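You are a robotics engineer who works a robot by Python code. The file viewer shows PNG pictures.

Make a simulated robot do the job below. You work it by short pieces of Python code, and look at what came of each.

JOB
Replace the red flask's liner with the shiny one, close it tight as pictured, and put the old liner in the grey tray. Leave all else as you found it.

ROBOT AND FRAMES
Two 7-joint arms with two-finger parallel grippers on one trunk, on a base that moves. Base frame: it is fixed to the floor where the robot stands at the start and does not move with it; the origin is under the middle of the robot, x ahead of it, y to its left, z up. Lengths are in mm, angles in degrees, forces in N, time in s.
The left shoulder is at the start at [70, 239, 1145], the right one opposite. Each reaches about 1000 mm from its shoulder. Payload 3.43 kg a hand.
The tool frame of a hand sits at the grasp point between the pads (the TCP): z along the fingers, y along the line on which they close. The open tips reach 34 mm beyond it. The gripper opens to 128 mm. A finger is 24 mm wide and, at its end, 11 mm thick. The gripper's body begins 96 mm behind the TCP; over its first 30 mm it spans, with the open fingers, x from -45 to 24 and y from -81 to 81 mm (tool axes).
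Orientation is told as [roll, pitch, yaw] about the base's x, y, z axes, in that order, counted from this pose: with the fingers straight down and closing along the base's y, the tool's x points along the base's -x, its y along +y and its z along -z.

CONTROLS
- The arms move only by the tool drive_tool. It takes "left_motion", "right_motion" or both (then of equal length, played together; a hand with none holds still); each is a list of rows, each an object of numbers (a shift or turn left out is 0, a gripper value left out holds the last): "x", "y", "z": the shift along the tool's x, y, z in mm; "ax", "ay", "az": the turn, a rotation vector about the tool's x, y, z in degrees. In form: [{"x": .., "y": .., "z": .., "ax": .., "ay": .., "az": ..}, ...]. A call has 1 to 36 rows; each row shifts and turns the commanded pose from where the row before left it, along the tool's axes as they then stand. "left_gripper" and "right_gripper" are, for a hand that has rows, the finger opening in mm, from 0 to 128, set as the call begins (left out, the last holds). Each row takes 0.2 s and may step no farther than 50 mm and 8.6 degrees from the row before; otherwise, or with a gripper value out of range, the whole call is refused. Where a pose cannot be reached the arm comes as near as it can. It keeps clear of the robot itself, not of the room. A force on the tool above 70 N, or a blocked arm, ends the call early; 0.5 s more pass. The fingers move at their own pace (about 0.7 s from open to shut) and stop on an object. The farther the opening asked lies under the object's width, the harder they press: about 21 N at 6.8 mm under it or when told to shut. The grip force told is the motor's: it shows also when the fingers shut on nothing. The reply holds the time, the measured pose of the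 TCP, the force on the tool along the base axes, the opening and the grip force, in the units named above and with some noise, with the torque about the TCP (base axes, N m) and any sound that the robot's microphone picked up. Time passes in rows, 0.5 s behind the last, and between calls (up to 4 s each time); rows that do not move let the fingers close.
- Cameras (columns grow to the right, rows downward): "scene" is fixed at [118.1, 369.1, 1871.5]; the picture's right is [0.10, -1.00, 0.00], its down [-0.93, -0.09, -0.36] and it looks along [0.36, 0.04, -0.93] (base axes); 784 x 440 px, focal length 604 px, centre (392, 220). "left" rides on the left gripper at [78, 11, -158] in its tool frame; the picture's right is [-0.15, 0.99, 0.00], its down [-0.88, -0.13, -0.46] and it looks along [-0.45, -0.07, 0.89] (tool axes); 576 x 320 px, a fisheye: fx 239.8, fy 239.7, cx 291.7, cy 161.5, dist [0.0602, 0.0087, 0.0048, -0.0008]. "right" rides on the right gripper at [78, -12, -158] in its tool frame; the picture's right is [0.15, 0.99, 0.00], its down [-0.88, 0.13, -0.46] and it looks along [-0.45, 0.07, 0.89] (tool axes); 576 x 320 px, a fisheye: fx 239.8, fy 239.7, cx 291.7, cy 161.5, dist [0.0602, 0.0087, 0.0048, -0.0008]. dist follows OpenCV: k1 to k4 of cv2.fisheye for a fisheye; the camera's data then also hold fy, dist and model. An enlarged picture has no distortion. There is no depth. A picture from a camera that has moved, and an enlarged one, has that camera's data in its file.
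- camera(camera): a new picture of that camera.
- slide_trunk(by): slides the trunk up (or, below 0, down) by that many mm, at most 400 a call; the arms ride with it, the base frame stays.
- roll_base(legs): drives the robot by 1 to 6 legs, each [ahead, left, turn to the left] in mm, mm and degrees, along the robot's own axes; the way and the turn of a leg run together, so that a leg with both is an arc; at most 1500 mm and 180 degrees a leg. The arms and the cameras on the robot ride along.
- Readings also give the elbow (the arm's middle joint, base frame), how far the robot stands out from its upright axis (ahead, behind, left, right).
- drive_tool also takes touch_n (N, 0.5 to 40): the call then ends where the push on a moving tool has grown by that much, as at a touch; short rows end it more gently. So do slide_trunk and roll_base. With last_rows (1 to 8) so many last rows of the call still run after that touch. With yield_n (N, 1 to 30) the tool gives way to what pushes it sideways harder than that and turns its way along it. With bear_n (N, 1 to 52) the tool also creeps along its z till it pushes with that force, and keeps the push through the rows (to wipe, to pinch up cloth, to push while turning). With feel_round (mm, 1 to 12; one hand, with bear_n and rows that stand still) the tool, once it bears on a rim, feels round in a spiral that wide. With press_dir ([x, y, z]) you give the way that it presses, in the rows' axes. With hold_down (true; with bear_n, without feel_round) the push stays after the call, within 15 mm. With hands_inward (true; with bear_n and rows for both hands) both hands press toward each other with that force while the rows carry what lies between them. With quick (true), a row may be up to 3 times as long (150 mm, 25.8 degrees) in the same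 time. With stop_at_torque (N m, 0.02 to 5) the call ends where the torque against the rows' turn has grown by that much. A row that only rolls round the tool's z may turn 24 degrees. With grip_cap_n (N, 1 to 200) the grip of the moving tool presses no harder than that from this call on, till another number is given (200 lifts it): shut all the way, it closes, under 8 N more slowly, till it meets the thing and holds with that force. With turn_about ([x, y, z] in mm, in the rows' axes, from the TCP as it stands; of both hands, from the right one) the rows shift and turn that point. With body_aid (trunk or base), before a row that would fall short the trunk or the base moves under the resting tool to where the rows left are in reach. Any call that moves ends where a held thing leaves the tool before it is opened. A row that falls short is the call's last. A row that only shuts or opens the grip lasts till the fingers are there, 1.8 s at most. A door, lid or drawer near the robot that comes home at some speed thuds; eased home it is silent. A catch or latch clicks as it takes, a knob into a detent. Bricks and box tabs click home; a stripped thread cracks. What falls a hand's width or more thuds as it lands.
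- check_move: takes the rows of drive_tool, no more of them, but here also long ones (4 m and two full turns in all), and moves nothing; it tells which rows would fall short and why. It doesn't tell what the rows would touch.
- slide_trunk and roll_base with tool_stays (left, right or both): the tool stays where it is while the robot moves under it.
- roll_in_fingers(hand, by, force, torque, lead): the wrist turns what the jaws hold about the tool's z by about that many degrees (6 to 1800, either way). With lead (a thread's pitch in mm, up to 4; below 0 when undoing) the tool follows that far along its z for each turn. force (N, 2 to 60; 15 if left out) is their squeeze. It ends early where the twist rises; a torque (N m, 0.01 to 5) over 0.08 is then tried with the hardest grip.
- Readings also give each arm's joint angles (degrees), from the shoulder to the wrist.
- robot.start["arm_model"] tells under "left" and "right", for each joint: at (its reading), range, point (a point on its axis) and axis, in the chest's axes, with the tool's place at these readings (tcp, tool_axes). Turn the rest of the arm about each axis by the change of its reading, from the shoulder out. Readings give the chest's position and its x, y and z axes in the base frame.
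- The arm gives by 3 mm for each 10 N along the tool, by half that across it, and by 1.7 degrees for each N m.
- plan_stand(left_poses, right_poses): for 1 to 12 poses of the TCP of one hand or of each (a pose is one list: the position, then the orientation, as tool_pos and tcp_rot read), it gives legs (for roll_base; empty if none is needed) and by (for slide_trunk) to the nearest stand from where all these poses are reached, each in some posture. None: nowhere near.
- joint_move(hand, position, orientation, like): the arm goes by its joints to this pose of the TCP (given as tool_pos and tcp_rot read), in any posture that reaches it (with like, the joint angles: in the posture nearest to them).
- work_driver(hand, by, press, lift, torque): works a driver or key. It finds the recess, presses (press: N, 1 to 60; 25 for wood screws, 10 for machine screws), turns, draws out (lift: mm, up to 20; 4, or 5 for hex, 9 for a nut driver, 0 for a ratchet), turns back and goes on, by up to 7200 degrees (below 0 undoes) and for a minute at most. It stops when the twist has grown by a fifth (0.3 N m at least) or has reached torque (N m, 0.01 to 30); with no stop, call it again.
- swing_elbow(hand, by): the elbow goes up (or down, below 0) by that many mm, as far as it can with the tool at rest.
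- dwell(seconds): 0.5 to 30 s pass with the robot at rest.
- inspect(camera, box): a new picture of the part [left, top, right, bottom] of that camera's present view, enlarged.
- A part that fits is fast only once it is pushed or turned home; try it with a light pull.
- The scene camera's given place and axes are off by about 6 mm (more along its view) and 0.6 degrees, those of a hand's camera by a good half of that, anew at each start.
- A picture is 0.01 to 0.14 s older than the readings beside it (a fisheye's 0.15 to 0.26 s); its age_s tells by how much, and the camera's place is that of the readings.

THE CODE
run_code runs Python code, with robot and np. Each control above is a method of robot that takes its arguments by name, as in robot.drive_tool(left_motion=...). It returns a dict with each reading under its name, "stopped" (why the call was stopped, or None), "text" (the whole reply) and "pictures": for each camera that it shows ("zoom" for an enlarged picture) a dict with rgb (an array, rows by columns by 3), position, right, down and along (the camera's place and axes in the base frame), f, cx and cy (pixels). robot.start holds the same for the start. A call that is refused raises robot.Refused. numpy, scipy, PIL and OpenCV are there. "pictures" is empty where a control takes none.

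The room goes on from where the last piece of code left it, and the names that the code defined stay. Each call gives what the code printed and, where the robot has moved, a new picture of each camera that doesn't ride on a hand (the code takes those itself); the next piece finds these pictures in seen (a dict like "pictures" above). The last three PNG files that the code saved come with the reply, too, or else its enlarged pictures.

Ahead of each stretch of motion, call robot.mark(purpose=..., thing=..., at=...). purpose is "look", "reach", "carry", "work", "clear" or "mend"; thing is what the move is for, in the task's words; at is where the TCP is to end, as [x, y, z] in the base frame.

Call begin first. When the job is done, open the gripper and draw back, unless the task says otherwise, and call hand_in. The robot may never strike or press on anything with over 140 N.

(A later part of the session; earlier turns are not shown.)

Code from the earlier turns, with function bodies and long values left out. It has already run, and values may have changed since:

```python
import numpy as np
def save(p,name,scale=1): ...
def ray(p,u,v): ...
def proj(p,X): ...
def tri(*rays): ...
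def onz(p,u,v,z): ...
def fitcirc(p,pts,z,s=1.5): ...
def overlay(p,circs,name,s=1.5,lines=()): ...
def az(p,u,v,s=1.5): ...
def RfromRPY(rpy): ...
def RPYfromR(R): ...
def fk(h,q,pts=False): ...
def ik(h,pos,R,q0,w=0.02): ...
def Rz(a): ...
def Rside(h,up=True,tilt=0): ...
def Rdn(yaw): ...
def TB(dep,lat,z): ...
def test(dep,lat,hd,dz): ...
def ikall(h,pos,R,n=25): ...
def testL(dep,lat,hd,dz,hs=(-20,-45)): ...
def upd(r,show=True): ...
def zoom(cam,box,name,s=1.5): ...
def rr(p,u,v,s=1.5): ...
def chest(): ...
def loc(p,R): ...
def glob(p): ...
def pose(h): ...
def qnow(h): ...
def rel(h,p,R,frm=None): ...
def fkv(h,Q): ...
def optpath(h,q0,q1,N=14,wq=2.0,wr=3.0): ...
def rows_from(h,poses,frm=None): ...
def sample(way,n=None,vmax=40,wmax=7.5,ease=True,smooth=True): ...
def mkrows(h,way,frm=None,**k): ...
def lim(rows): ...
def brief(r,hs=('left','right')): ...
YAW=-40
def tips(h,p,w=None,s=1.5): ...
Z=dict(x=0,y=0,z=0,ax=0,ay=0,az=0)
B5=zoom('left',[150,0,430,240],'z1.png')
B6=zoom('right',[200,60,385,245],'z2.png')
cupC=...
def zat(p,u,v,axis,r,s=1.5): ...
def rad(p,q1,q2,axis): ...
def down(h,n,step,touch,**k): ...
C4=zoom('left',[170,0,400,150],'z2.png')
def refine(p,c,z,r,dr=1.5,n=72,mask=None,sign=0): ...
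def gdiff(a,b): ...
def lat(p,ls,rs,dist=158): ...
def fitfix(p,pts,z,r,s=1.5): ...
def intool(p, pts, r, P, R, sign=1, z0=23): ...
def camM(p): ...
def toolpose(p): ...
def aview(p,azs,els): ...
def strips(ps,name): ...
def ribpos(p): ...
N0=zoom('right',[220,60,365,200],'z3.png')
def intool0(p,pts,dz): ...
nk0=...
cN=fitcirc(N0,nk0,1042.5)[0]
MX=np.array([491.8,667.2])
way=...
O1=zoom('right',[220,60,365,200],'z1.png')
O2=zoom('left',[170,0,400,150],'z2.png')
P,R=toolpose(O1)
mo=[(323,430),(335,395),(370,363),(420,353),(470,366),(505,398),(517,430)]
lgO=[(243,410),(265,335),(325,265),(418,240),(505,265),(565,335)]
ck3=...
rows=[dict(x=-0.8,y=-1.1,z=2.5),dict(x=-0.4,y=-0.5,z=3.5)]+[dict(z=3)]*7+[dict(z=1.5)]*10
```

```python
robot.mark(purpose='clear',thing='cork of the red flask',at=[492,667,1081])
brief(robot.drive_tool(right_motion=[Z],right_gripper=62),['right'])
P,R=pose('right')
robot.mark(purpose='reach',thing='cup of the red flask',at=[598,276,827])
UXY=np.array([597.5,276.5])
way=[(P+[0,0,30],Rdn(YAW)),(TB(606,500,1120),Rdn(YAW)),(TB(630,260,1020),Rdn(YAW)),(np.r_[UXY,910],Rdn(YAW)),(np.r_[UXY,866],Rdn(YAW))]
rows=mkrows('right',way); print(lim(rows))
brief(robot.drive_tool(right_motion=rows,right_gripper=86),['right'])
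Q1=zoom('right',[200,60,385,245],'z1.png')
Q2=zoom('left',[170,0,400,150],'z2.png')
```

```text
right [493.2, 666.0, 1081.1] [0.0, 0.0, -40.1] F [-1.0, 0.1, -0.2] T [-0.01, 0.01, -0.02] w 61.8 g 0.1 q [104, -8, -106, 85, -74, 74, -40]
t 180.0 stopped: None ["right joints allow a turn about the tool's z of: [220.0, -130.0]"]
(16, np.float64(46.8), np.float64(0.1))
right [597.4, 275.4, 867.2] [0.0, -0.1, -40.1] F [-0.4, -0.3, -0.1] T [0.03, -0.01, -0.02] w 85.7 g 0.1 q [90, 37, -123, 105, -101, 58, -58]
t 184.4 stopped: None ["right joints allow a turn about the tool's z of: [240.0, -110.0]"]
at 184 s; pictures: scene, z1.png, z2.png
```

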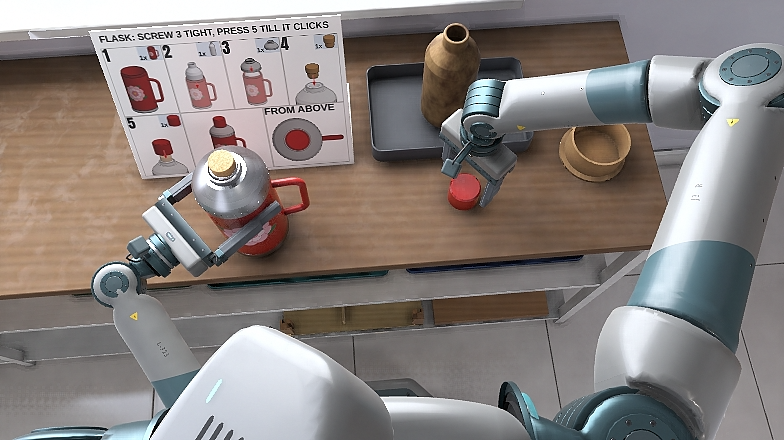

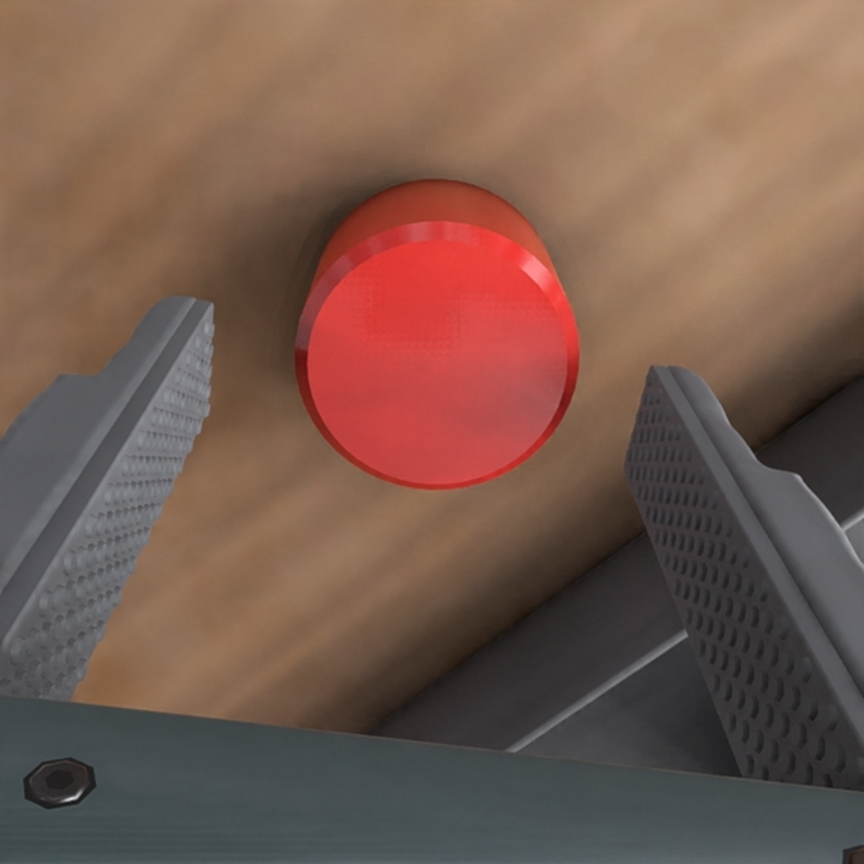

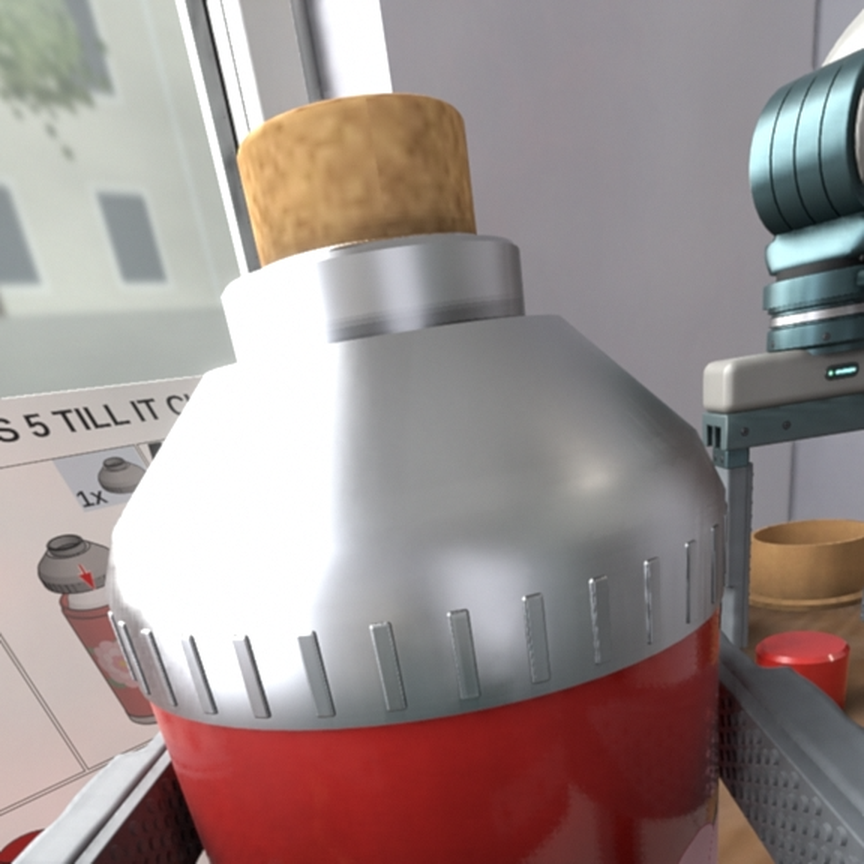

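```python
cupQ=[(308,360),(326,299),(374,255),(438,239),(503,256),(550,301),(567,362),(550,423),(503,468),(438,484),(373,467),(326,421)]
print('first grip',intool0(B6,cupC,1.7),intool0(B6,cupC,3))
for dz in (40,42,44): print(intool0(Q1,cupQ,dz))
r0=intool0(B6,cupC,1.7)[1]
dz=42+(158.8+42)*(r0/intool0(Q1,cupQ,42)[1]-1); d=intool0(Q1,cupQ,dz)[0]; print(dz,d)
rows=[dict(x=float(d[0]-0.4)*w,y=float(d[1]+0.85)*w,z=float(dz-1.2)*w) for w in (0.2,0.35,0.3,0.15)]
brief(robot.drive_tool(right_motion=rows,right_gripper=72),['right'])
brief(robot.drive_tool(right_motion=[Z],right_gripper=0),['right'])
Q3=zoom('right',[200,60,385,245],'z1.png')
```

```text
first grip (array([ 0.74, -0.67,  1.7 ]), np.float64(27.2)) (array([ 0.11, -0.57,  3.  ]), np.float64(27.42))
(array([ 2.45,  1.14, 40.  ]), np.float64(26.91))
(array([ 1.69,  1.28, 42.  ]), np.float64(27.19))
(array([ 0.93,  1.41, 44.  ]), np.float64(27.46))
42.07385068039721 [ 1.66  1.28 42.07]
right [598.8, 280.4, 826.6] [0.0, 0.0, -40.1] F [-0.5, -1.0, -0.2] T [-0.01, 0.01, 0.01] w 71.7 g 0.0 q [85, 36, -124, 102, -103, 56, -58]
t 185.6 stopped: None ["right joints allow a turn about the tool's z of: [240.0, -110.0]"]
right [597.3, 277.4, 826.9] [0.4, -0.2, -40.1] F [0.0, 0.5, 1.0] T [0.01, 0.02, 0.01] w 59.4 g 21.0 q [85, 36, -124, 102, -104, 55, -58]
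t 186.6 stopped: None ["right joints allow a turn about the tool's z of: [240.0, -110.0]"]
at 187 s; pictures: scene, z1.png
```

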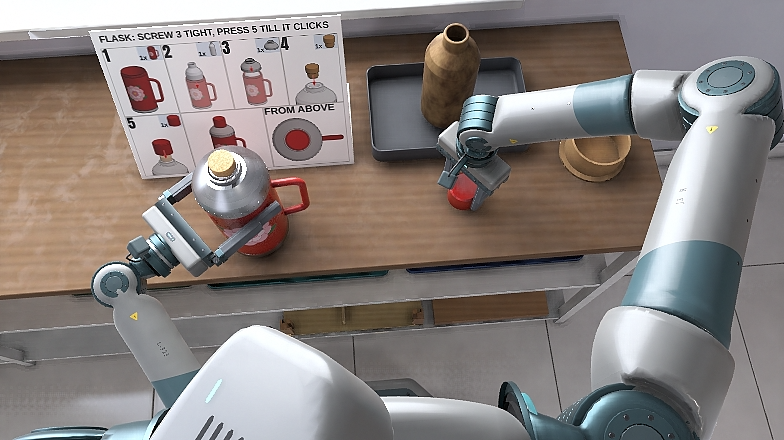

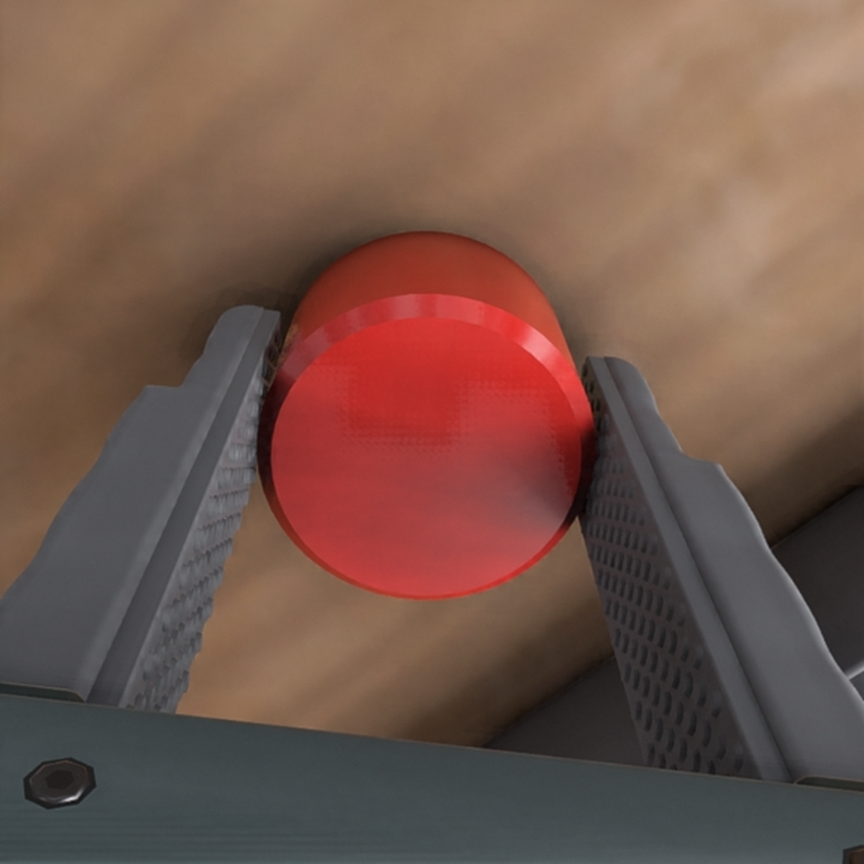

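```python
P,R=pose('right'); RC=RfromRPY([0.25,-0.1,-40])
robot.mark(purpose='carry',thing='cup of the red flask',at=[491,668,1077])
MX=np.array([490.6,668.2])
way=[(P+[0,0,50],RC),(TB(632,250,1020),RC),(TB(610,460,1136),RC),(np.r_[MX,1136]+TB(0,-6,0),RC),(np.r_[MX,1100],RC)]
rows=mkrows('right',way,vmax=36); print(lim(rows))
brief(robot.drive_tool(right_motion=rows))
Q4=zoom('right',[200,60,385,245],'z1.png')
Q5=zoom('left',[170,0,400,150],'z2.png')
```

```text
(18, np.float64(43.3), np.float64(0.1))
left [493.3, 665.0, 945.6] [-36.1, 89.8, 103.1] F [0.6, -0.9, 0.2] T [0.09, -0.03, 0.03] w 118.2 g 21.8 q [-3, -7, 28, 112, -98, 81, -73]
right [488.3, 673.6, 1098.1] [-0.2, 0.0, -40.1] F [-0.8, -0.7, 0.1] T [0.01, -0.01, -0.02] w 59.4 g 21.1 q [106, -9, -105, 84, -72, 75, -41]
t 191.5 stopped: None ["right joints allow a turn about the tool's z of: [200.0, -130.0]"]
at 192 s; pictures: scene, z1.png, z2.png
```

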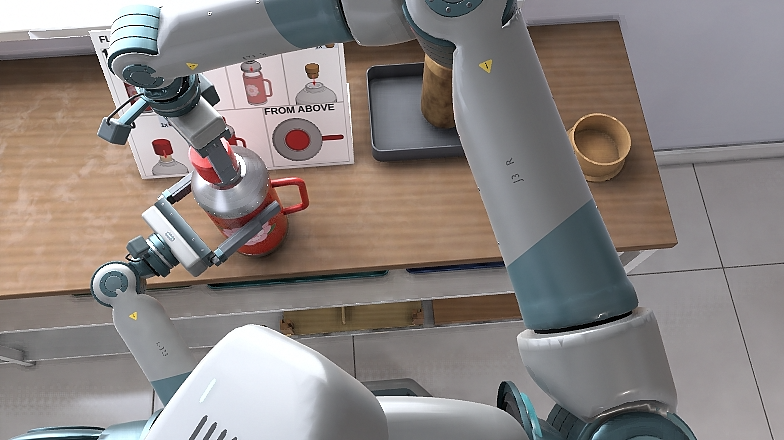

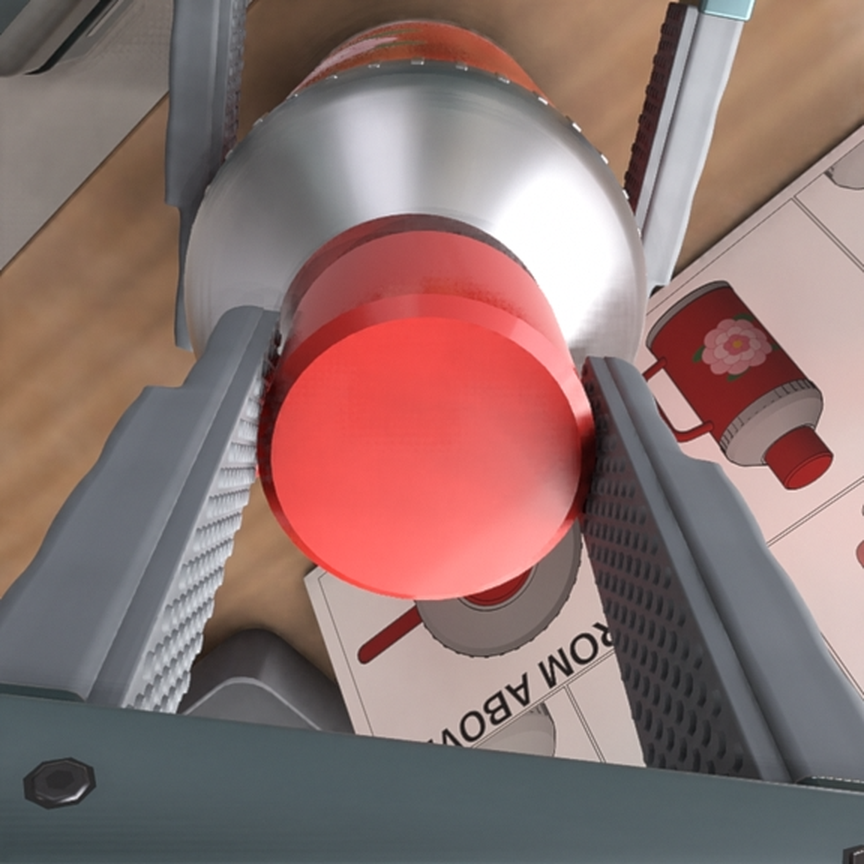

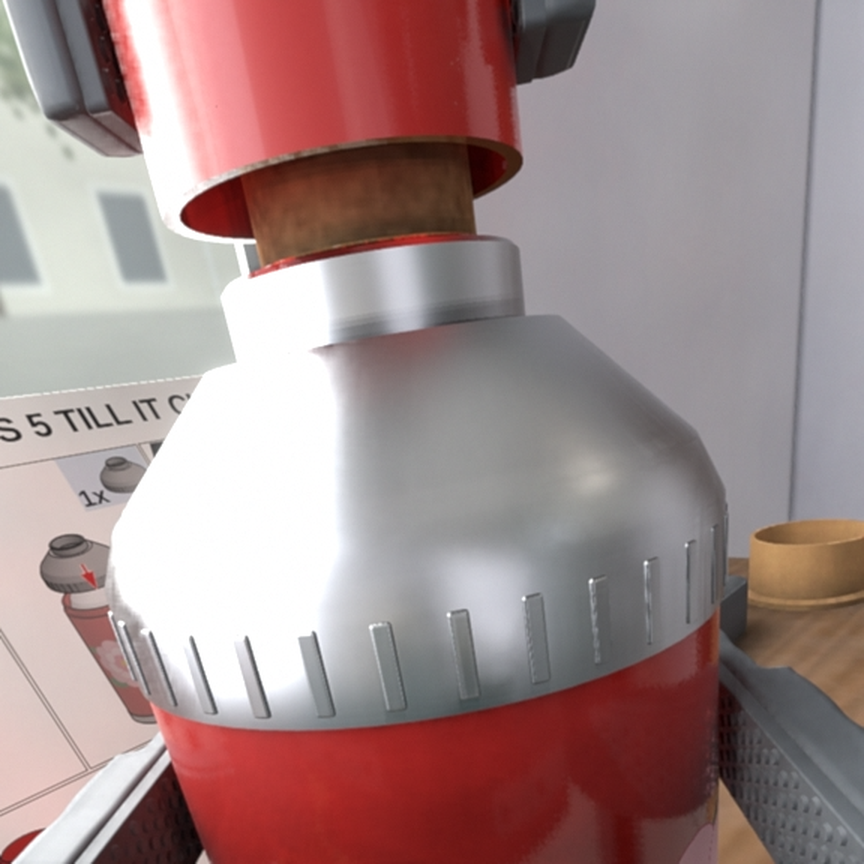

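```python
print('cup',lat(Q5,[(162,222)],[(523,160)]),'collar',lat(Q5,[(223,300)],[(520,255)]),'first',lat(B5,[(243,262)],[(500,220)]))
P,R=toolpose(Q4); print(P,RPYfromR(R))
cup3=[(272,455),(294,385),(350,336),(427,317),(503,336),(559,385),(581,457),(559,527),(503,577),(427,596),(350,576),(294,526)]
print('cup top',intool0(Q4,cup3,3))
cb=[(305,290),(335,258),(380,236),(425,230),(470,238),(515,260),(545,295)]
print('cup bottom',intool0(Q4,cb,47.5), R.T@(np.r_[fitfix(Q4,cb,P[2]-47.5,30),P[2]-47.5]-P))
shQ=[(185,290),(203,195),(262,122),(340,76),(418,63),(505,77),(577,128),(628,200),(647,290)]
cs=refine(Q4,fitcirc(Q4,shQ,996)[0],996,61,1.5); print('shoulder',cs,R.T@(np.r_[cs[0][:2],996]-P))
P6,R6=toolpose(B6); sh6=[(172,280),(195,185),(255,103),(340,53),(428,38),(525,58),(603,110),(658,190),(679,280)]
cs6=refine(B6,fitcirc(B6,sh6,996)[0],996,61,1.5); print('shoulder first',cs6,R6.T@(np.r_[cs6[0][:2],996]-P6),P6,RPYfromR(R6))
```

```text
cup (np.float64(-35.23), np.float64(11.32)) collar (np.float64(-36.07), np.float64(9.75)) first (np.float64(-34.94), np.float64(10.98))
[ 489.01  673.63 1098.3 ] [ -0.05   0.17 -40.13]
cup top (array([-1.92, -0.52,  2.99]), np.float64(27.3))
cup bottom (array([-1.55, -1.32, 47.5 ]), np.float64(30.59)) [-0.85 -1.41 47.5 ]
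shoulder (array([490.55, 667.9 ,  61.1 ]), 47, 0.27) [ -5.18  -3.31 102.28]
shoulder first (array([491.25, 667.23,  61.63]), 50, 0.24) [ 1.59 -1.16 79.94] [ 492.88  667.18 1075.95] [  0.11  -0.22 -40.03]
at 192 s; pictures: none, as the robot has not moved
```

```python
P,R=pose('right'); XY=(P+R@np.array([-3.7,-2.4,0]))[:2]; RC2=RfromRPY([0.1,-0.1,-40.1])
zs=[1097.5,1096,1094]+list(np.arange(1092.5,1072,-1.5))
rows=rows_from('right',[(np.r_[P[:2]*0.3+XY*0.7,zs[0]],RC2)]+[(np.r_[XY,z],RC2) for z in zs[1:]])
robot.mark(purpose='work',thing='cup of the red flask (press till it clicks)',at=[491,668,1077])
r=brief(robot.drive_tool(right_motion=rows,touch_n=5))
Q6=zoom('left',[170,0,400,150],'z2.png')
```

```text
left [493.3, 664.8, 945.6] [-40.5, 89.8, 98.6] F [0.1, -0.6, 0.5] T [0.09, -0.03, -0.04] w 118.2 g 20.7 q [-3, -7, 28, 113, -98, 81, -73]
right [491.3, 666.6, 1078.1] [0.3, 0.2, -40.1] F [-0.3, 2.2, 0.9] T [0.11, -0.06, -0.01] w 59.4 g 21.5 q [104, -8, -106, 86, -74, 73, -40]
t 195.1 stopped: stopped in row 16 (right hand): the force on the tool changed by as much as was asked; the commanded pose now lies on the row's line, as far along as the tool got ["right joints allow a turn about the tool's z of: [220.0, -130.0]", "stopped in row 16 (right hand): the force on the tool changed by as much as was asked; the commanded pose now lies on the row's line, as far along as the tool got"]
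at 195 s; pictures: scene, z2.png
```

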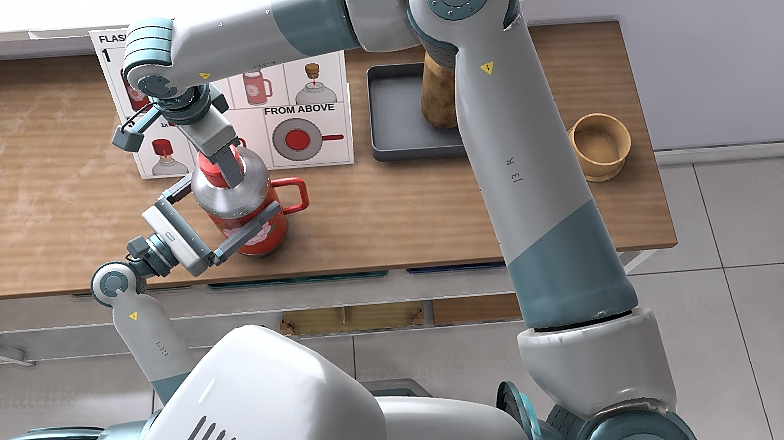

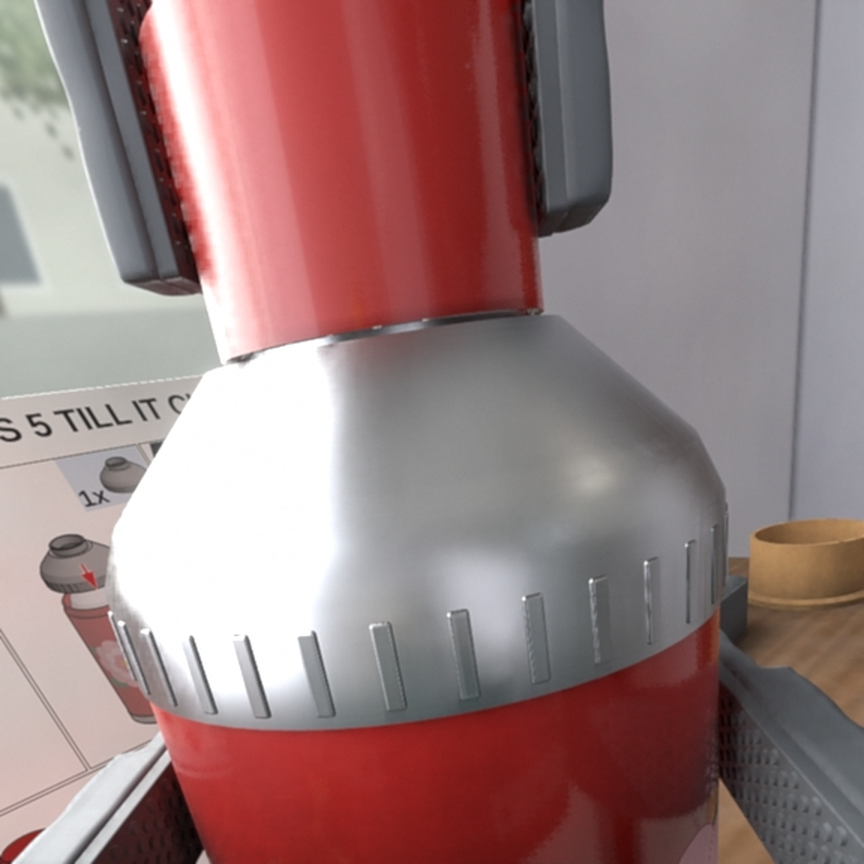

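```python
rows=[dict(x=0.25,y=0.3,z=1.0)]+[dict(z=1.0)]*9
r=brief(robot.drive_tool(right_motion=rows,touch_n=22))
Q7=zoom('left',[170,0,400,150],'z2.png')
```

```text
left [493.2, 664.7, 945.6] [-51.7, 89.8, 87.4] F [1.8, 1.7, -0.5] T [0.02, 0.01, 0.03] w 118.2 g 21.0 q [-3, -7, 28, 112, -98, 81, -74]
right [491.3, 667.4, 1076.9] [0.3, 0.2, -40.1] F [-3.2, 3.3, 20.4] T [-0.12, 0.07, 0.04] w 59.4 g 21.5 q [104, -8, -106, 85, -75, 73, -40]
t 197.3 stopped: None ["right joints allow a turn about the tool's z of: [220.0, -130.0]", 'heard: snap']
at 197 s; pictures: scene, z2.png
```

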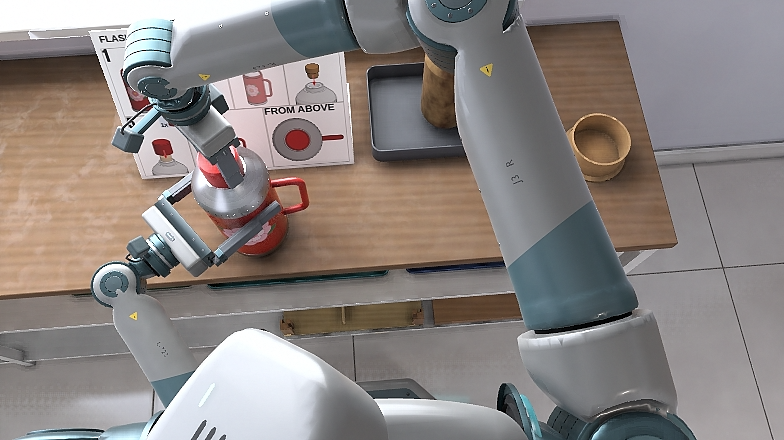

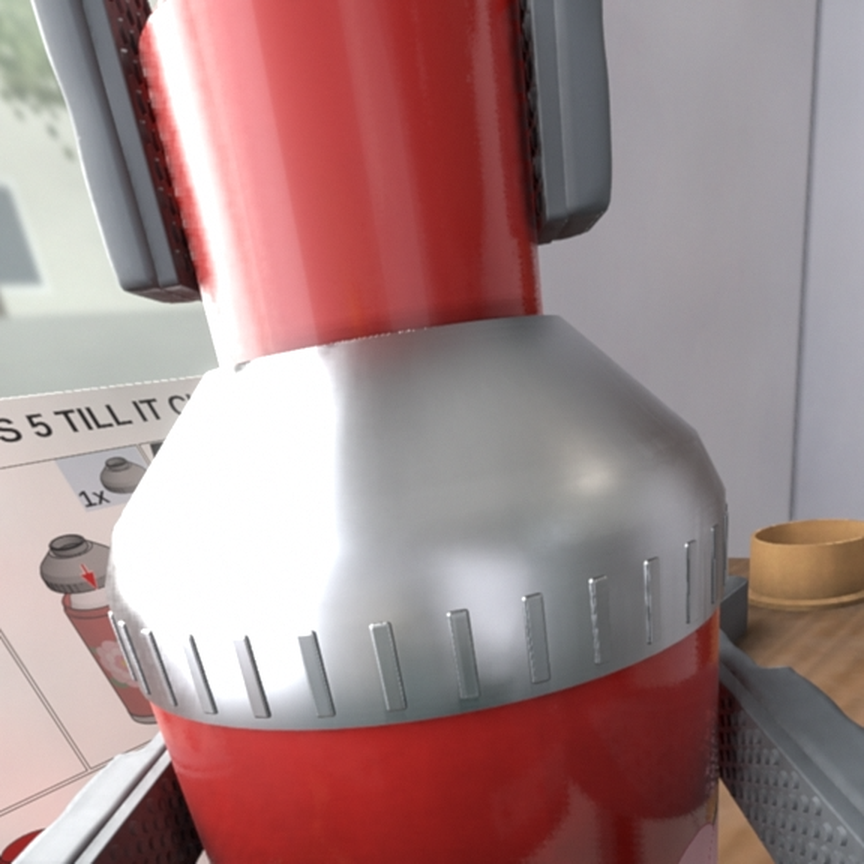

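```python
r=brief(robot.drive_tool(right_motion=[dict(z=-2),dict(z=-3),dict(z=-2),dict(z=-0.8),Z,Z]))
fz=r['right_ft_force'][2]
step=float(np.clip((fz+2.2)*0.33,0,2.0)); print('step',step)
r=brief(robot.drive_tool(right_motion=[dict(z=-step/2),dict(z=-step/2),Z,Z,Z]))
Q8=zoom('left',[170,0,400,150],'z2.png')
```

```text
left [493.4, 664.6, 945.6] [-36.4, 89.8, 102.9] F [0.7, -0.7, 0.9] T [0.1, 0.01, -0.01] w 118.2 g 20.6 q [-3, -7, 28, 112, -98, 81, -73]
right [491.7, 667.4, 1076.9] [0.2, 0.2, -40.2] F [-2.9, 4.0, 6.1] T [0.06, 0.0, 0.0] w 59.4 g 20.3 q [104, -8, -106, 85, -75, 73, -40]
t 198.6 stopped: None ["right joints allow a turn about the tool's z of: [220.0, -130.0]"]
step 2.0
left [495.2, 665.3, 946.8] [-31.4, 89.6, 107.9] F [0.6, -2.5, 1.7] T [0.16, 0.07, 0.01] w 118.2 g 21.2 q [-3, -7, 28, 113, -98, 81, -73]
right [492.1, 667.9, 1077.3] [0.3, 0.4, -40.1] F [-1.0, 3.6, -0.4] T [0.18, 0.02, -0.03] w 59.4 g 20.4 q [104, -8, -106, 86, -75, 73, -40]
t 199.7 stopped: None ["right joints allow a turn about the tool's z of: [220.0, -130.0]"]
at 200 s; pictures: scene, z2.png
```

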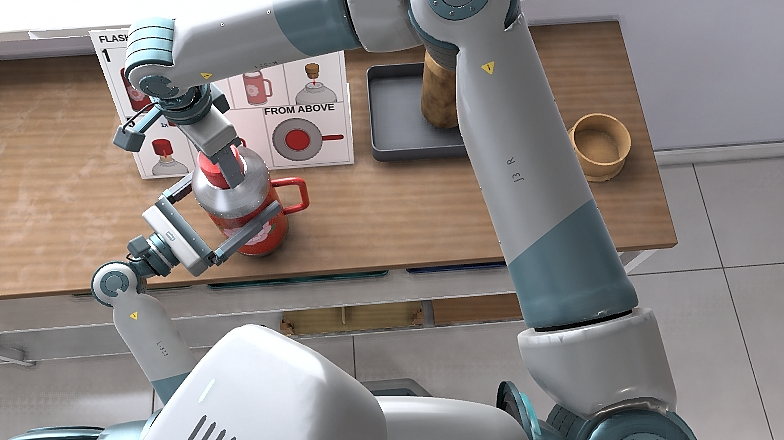

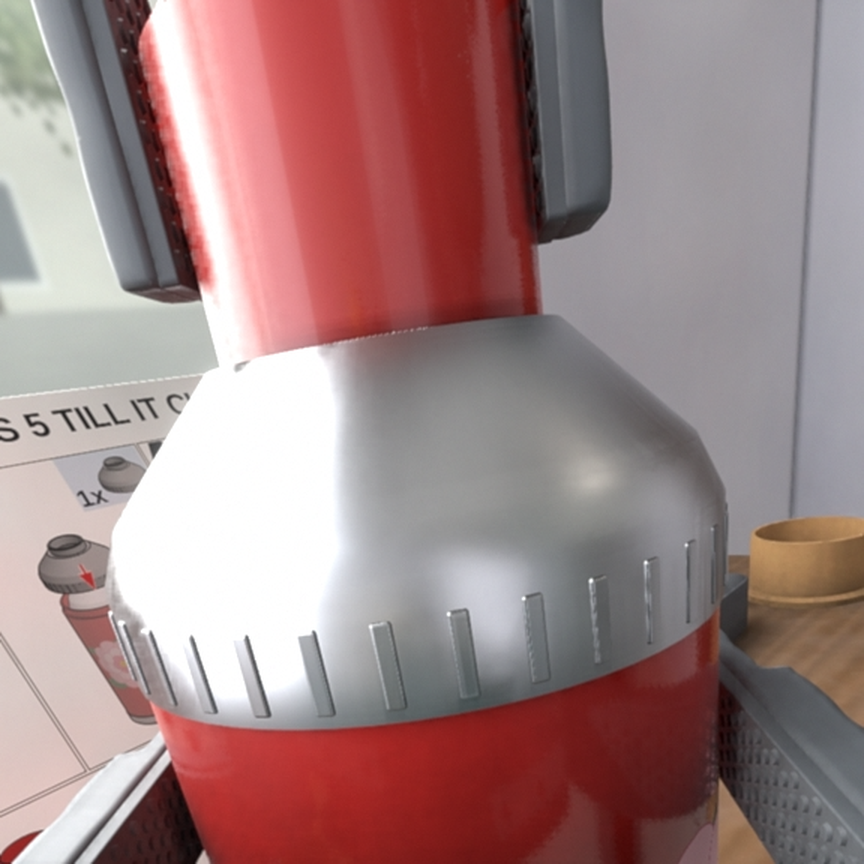

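```python
r=brief(robot.drive_tool(right_motion=[dict(x=0.7,y=0.5,z=-0.4),dict(z=-0.6),Z,Z,Z]))
Q9=zoom('left',[170,0,400,150],'z2.png')
```

```text
left [495.0, 665.5, 946.8] [-38.9, 89.7, 100.4] F [-0.4, -3.4, 1.3] T [0.16, 0.0, 0.0] w 118.2 g 21.3 q [-3, -7, 28, 113, -98, 81, -73]
right [491.7, 668.2, 1077.2] [0.3, 0.1, -40.1] F [-0.3, 2.1, -6.5] T [0.15, 0.0, -0.03] w 59.4 g 21.5 q [104, -8, -106, 86, -75, 73, -40]
t 200.8 stopped: None ["right joints allow a turn about the tool's z of: [220.0, -130.0]"]
at 201 s; pictures: scene, z2.png
```

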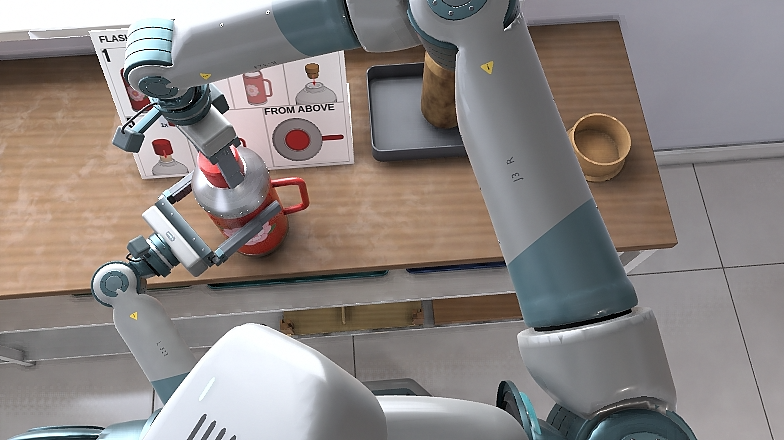

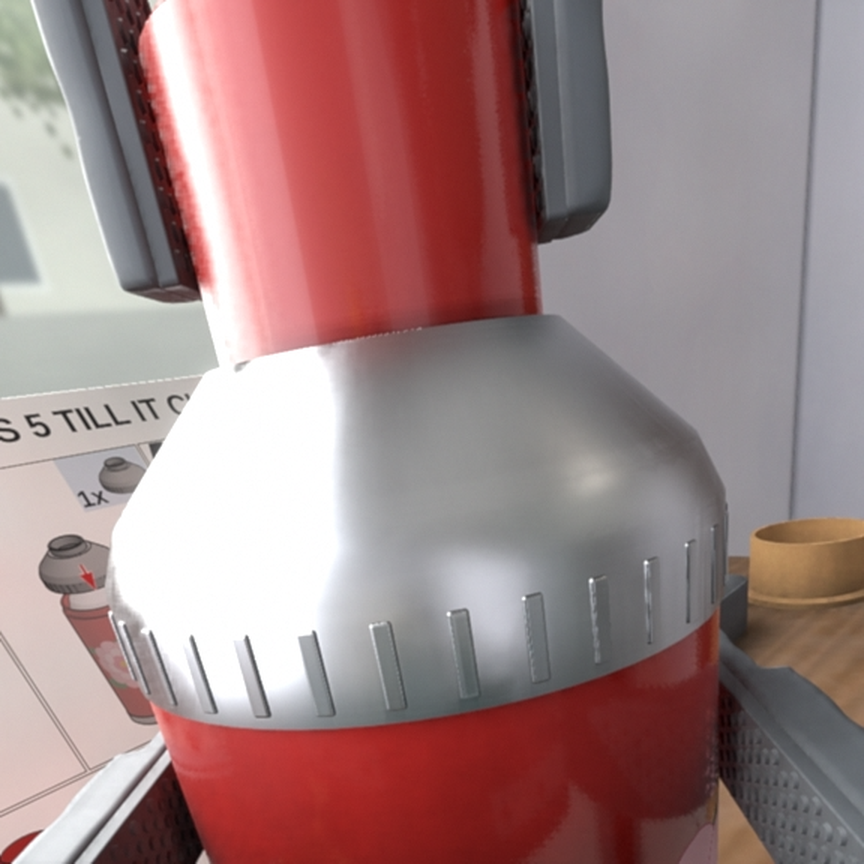

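```python
robot.mark(purpose='clear',thing='cup of the red flask',at=[470,560,1200])
brief(robot.drive_tool(right_motion=[dict(z=0.8)],right_gripper=100))
P,R=pose('right')
rrw=mkrows('right',[(P+[0,0,55],Rdn(YAW)),(np.array([478,600,1185]),Rdn(YAW)),(np.array([455,470,1215]),Rdn(YAW))],n=9)
print(lim(rrw))
robot.mark(purpose='clear',thing='red flask',at=[385,757,945])
brief(robot.drive_tool(right_motion=rrw,left_motion=[Z]*9,left_gripper=128))
T1=zoom('left',[150,0,430,240],'z1.png')
```

```text
left [494.0, 665.1, 946.3] [-44.3, 89.8, 94.9] F [0.9, -0.2, 0.6] T [0.04, -0.06, 0.0] w 118.2 g 20.9 q [-3, -7, 28, 112, -98, 81, -74]
right [491.7, 667.7, 1078.6] [0.2, 0.0, -40.1] F [0.0, 0.4, -0.2] T [0.0, -0.02, 0.02] w 99.3 g 0.1 q [104, -8, -106, 85, -74, 74, -40]
t 202.4 stopped: None ["right joints allow a turn about the tool's z of: [220.0, -130.0]"]
(9, np.float64(42.0), np.float64(0.1))
left [494.1, 664.6, 946.3] [-23.0, 89.8, 116.2] F [-0.9, 0.0, 0.4] T [-0.01, -0.04, 0.01] w 128.3 g 0.1 q [-3, -7, 28, 112, -98, 81, -74]
right [456.6, 466.5, 1215.8] [0.0, -0.2, -39.7] F [-0.4, -0.4, 0.4] T [0.0, -0.02, -0.01] w 99.3 g 0.0 q [117, 18, -98, 117, -66, 80, -35]
t 204.8 stopped: None ["left joints allow a turn about the tool's z of: [100.0, -70.0]", "right joints allow a turn about the tool's z of: [260.0, -140.0]"]
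at 205 s; pictures: scene, z1.png
```

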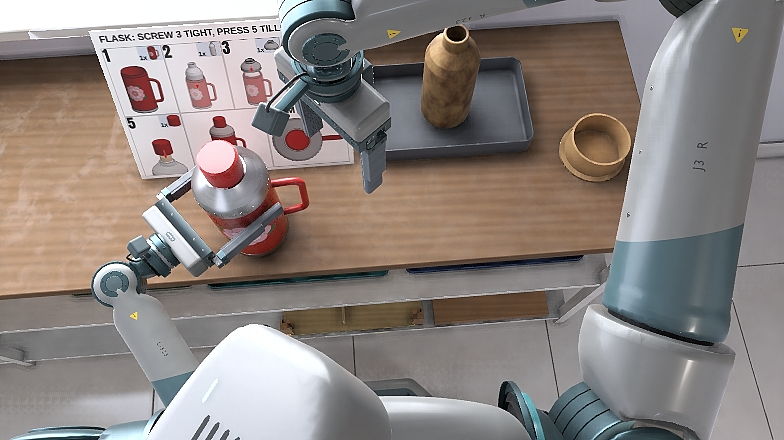

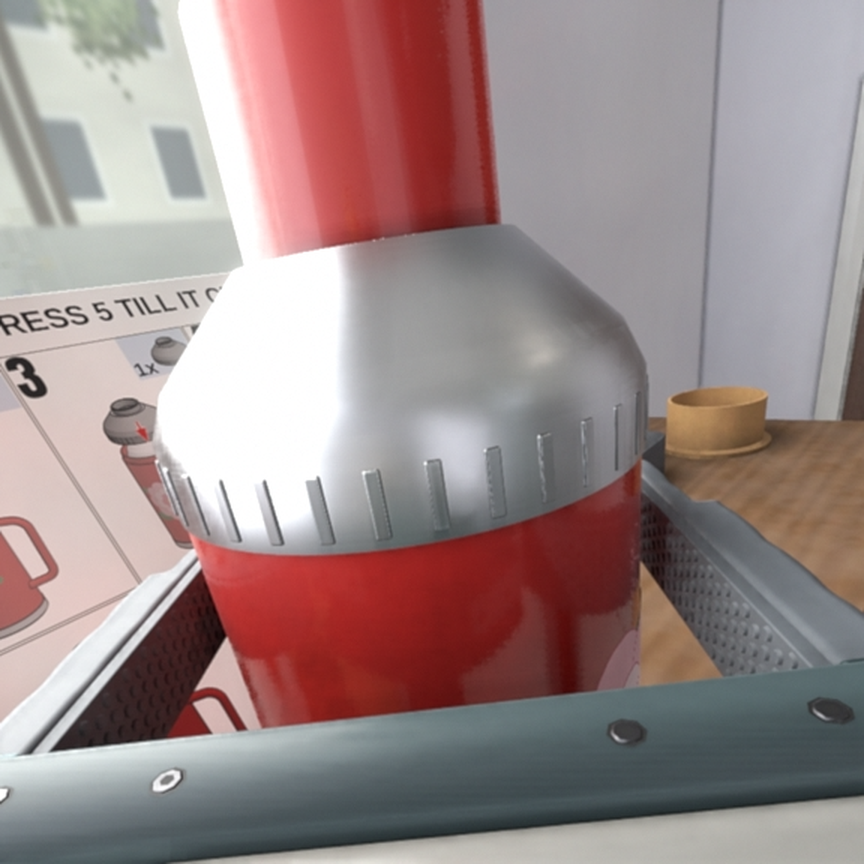

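```python
rows=[dict(z=-d) for d in (6,14,22,26,28,28,24,14,8)]
ck=robot.check_move(left_motion=rows)['text']; print(ck)
if 'every row' in ck:
    brief(robot.drive_tool(left_motion=rows))
    T2=zoom('left',[225,0,355,130],'z1.png')
    T3=zoom('scene',[150,10,660,280],'z2.png')
    T4=robot.camera(camera='right')['pictures']['right']; save(T4,'r.png',2)
```

```text
every row is in reach
left [365.4, 775.6, 944.8] [-16.2, 89.9, 122.9] F [0.6, 0.7, -0.9] T [0.01, 0.02, -0.01] w 128.3 g 0.2 q [-12, 3, 42, 113, -80, 89, -75]
right [455.4, 468.4, 1215.7] [-0.1, -0.2, -39.7] F [0.3, 0.8, 0.1] T [0.02, 0.03, 0.04] w 99.3 g 0.1 q [117, 18, -98, 117, -66, 80, -35]
t 207.1 stopped: None ["left joints allow a turn about the tool's z of: [90.0, -340.0]"]
at 207 s; pictures: scene, z1.png, z2.png, r.png
```

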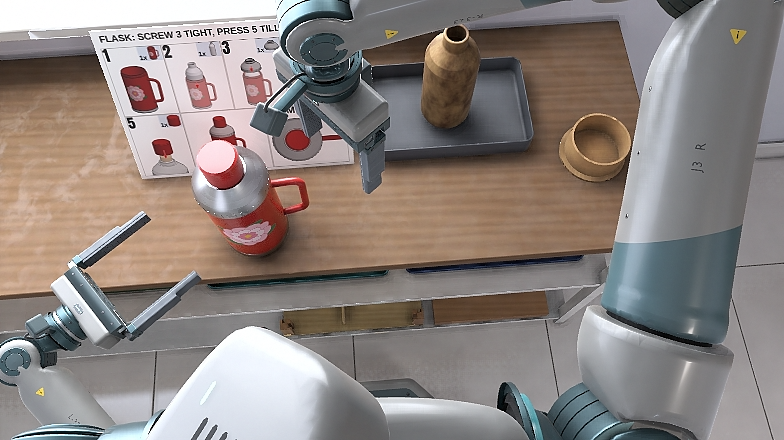

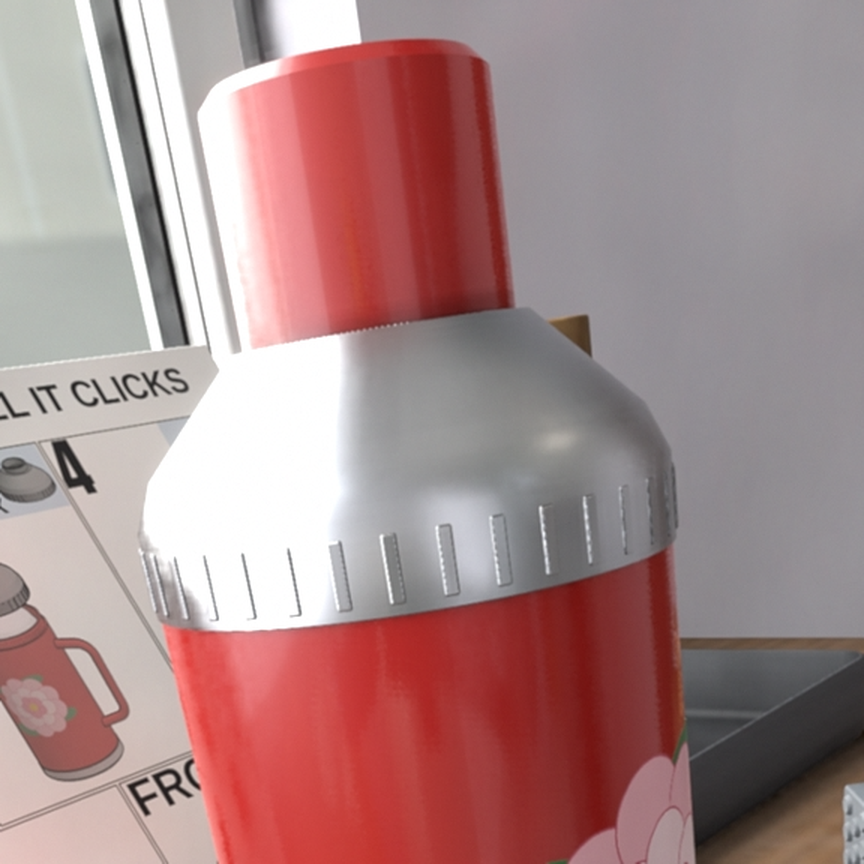

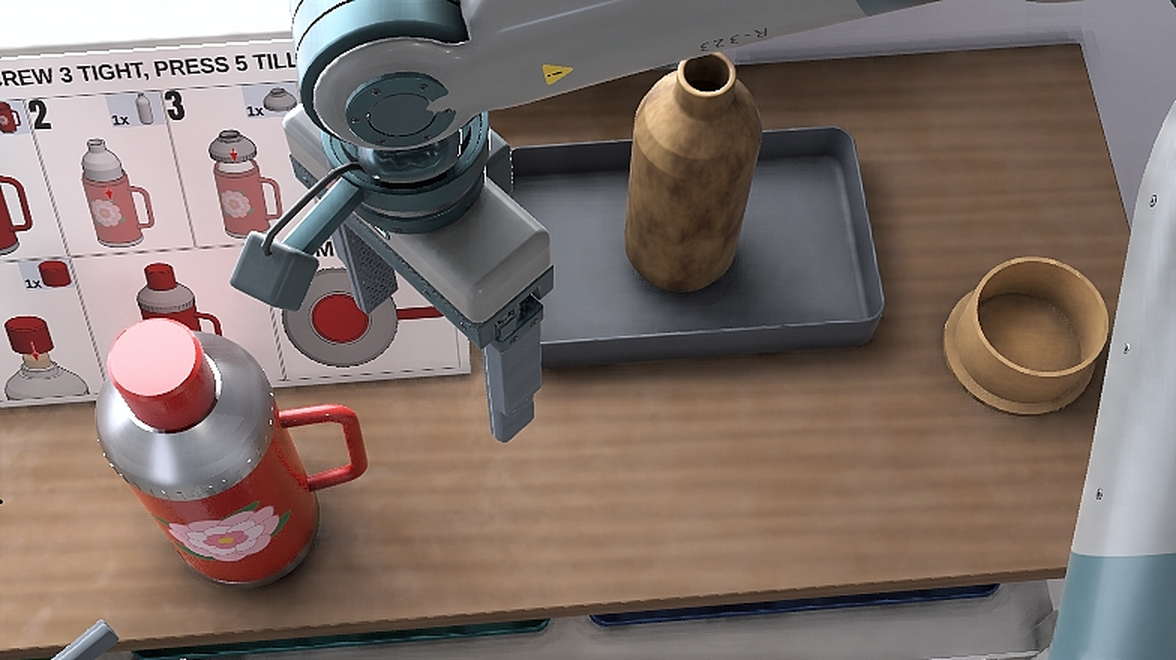

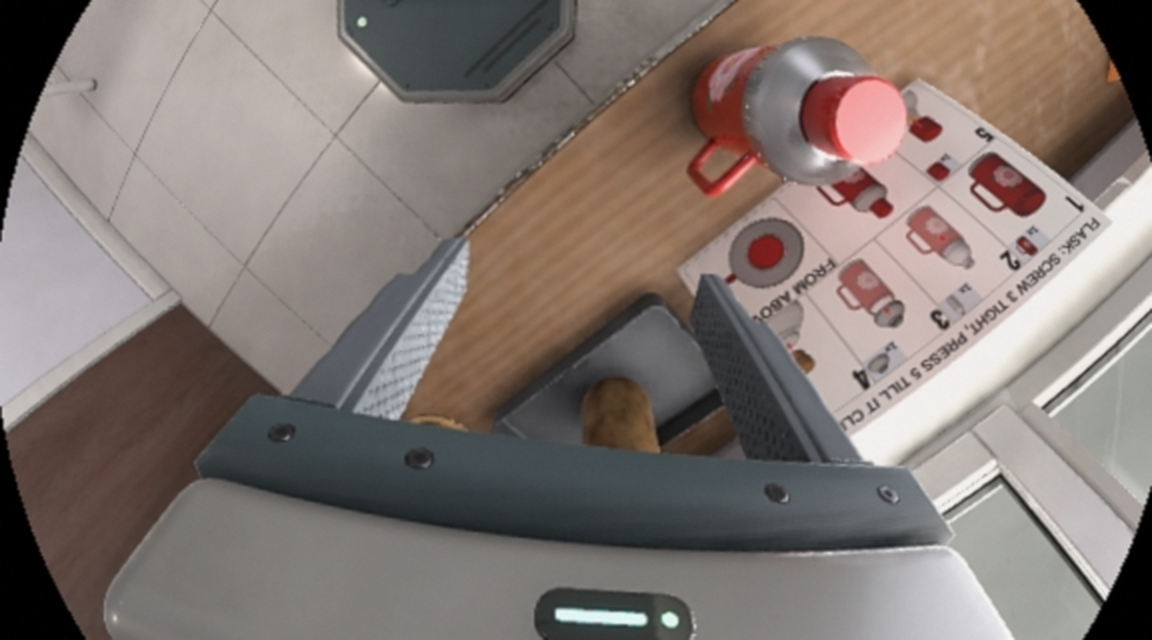

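Request:
hand_in()

```text
Handed in.
```

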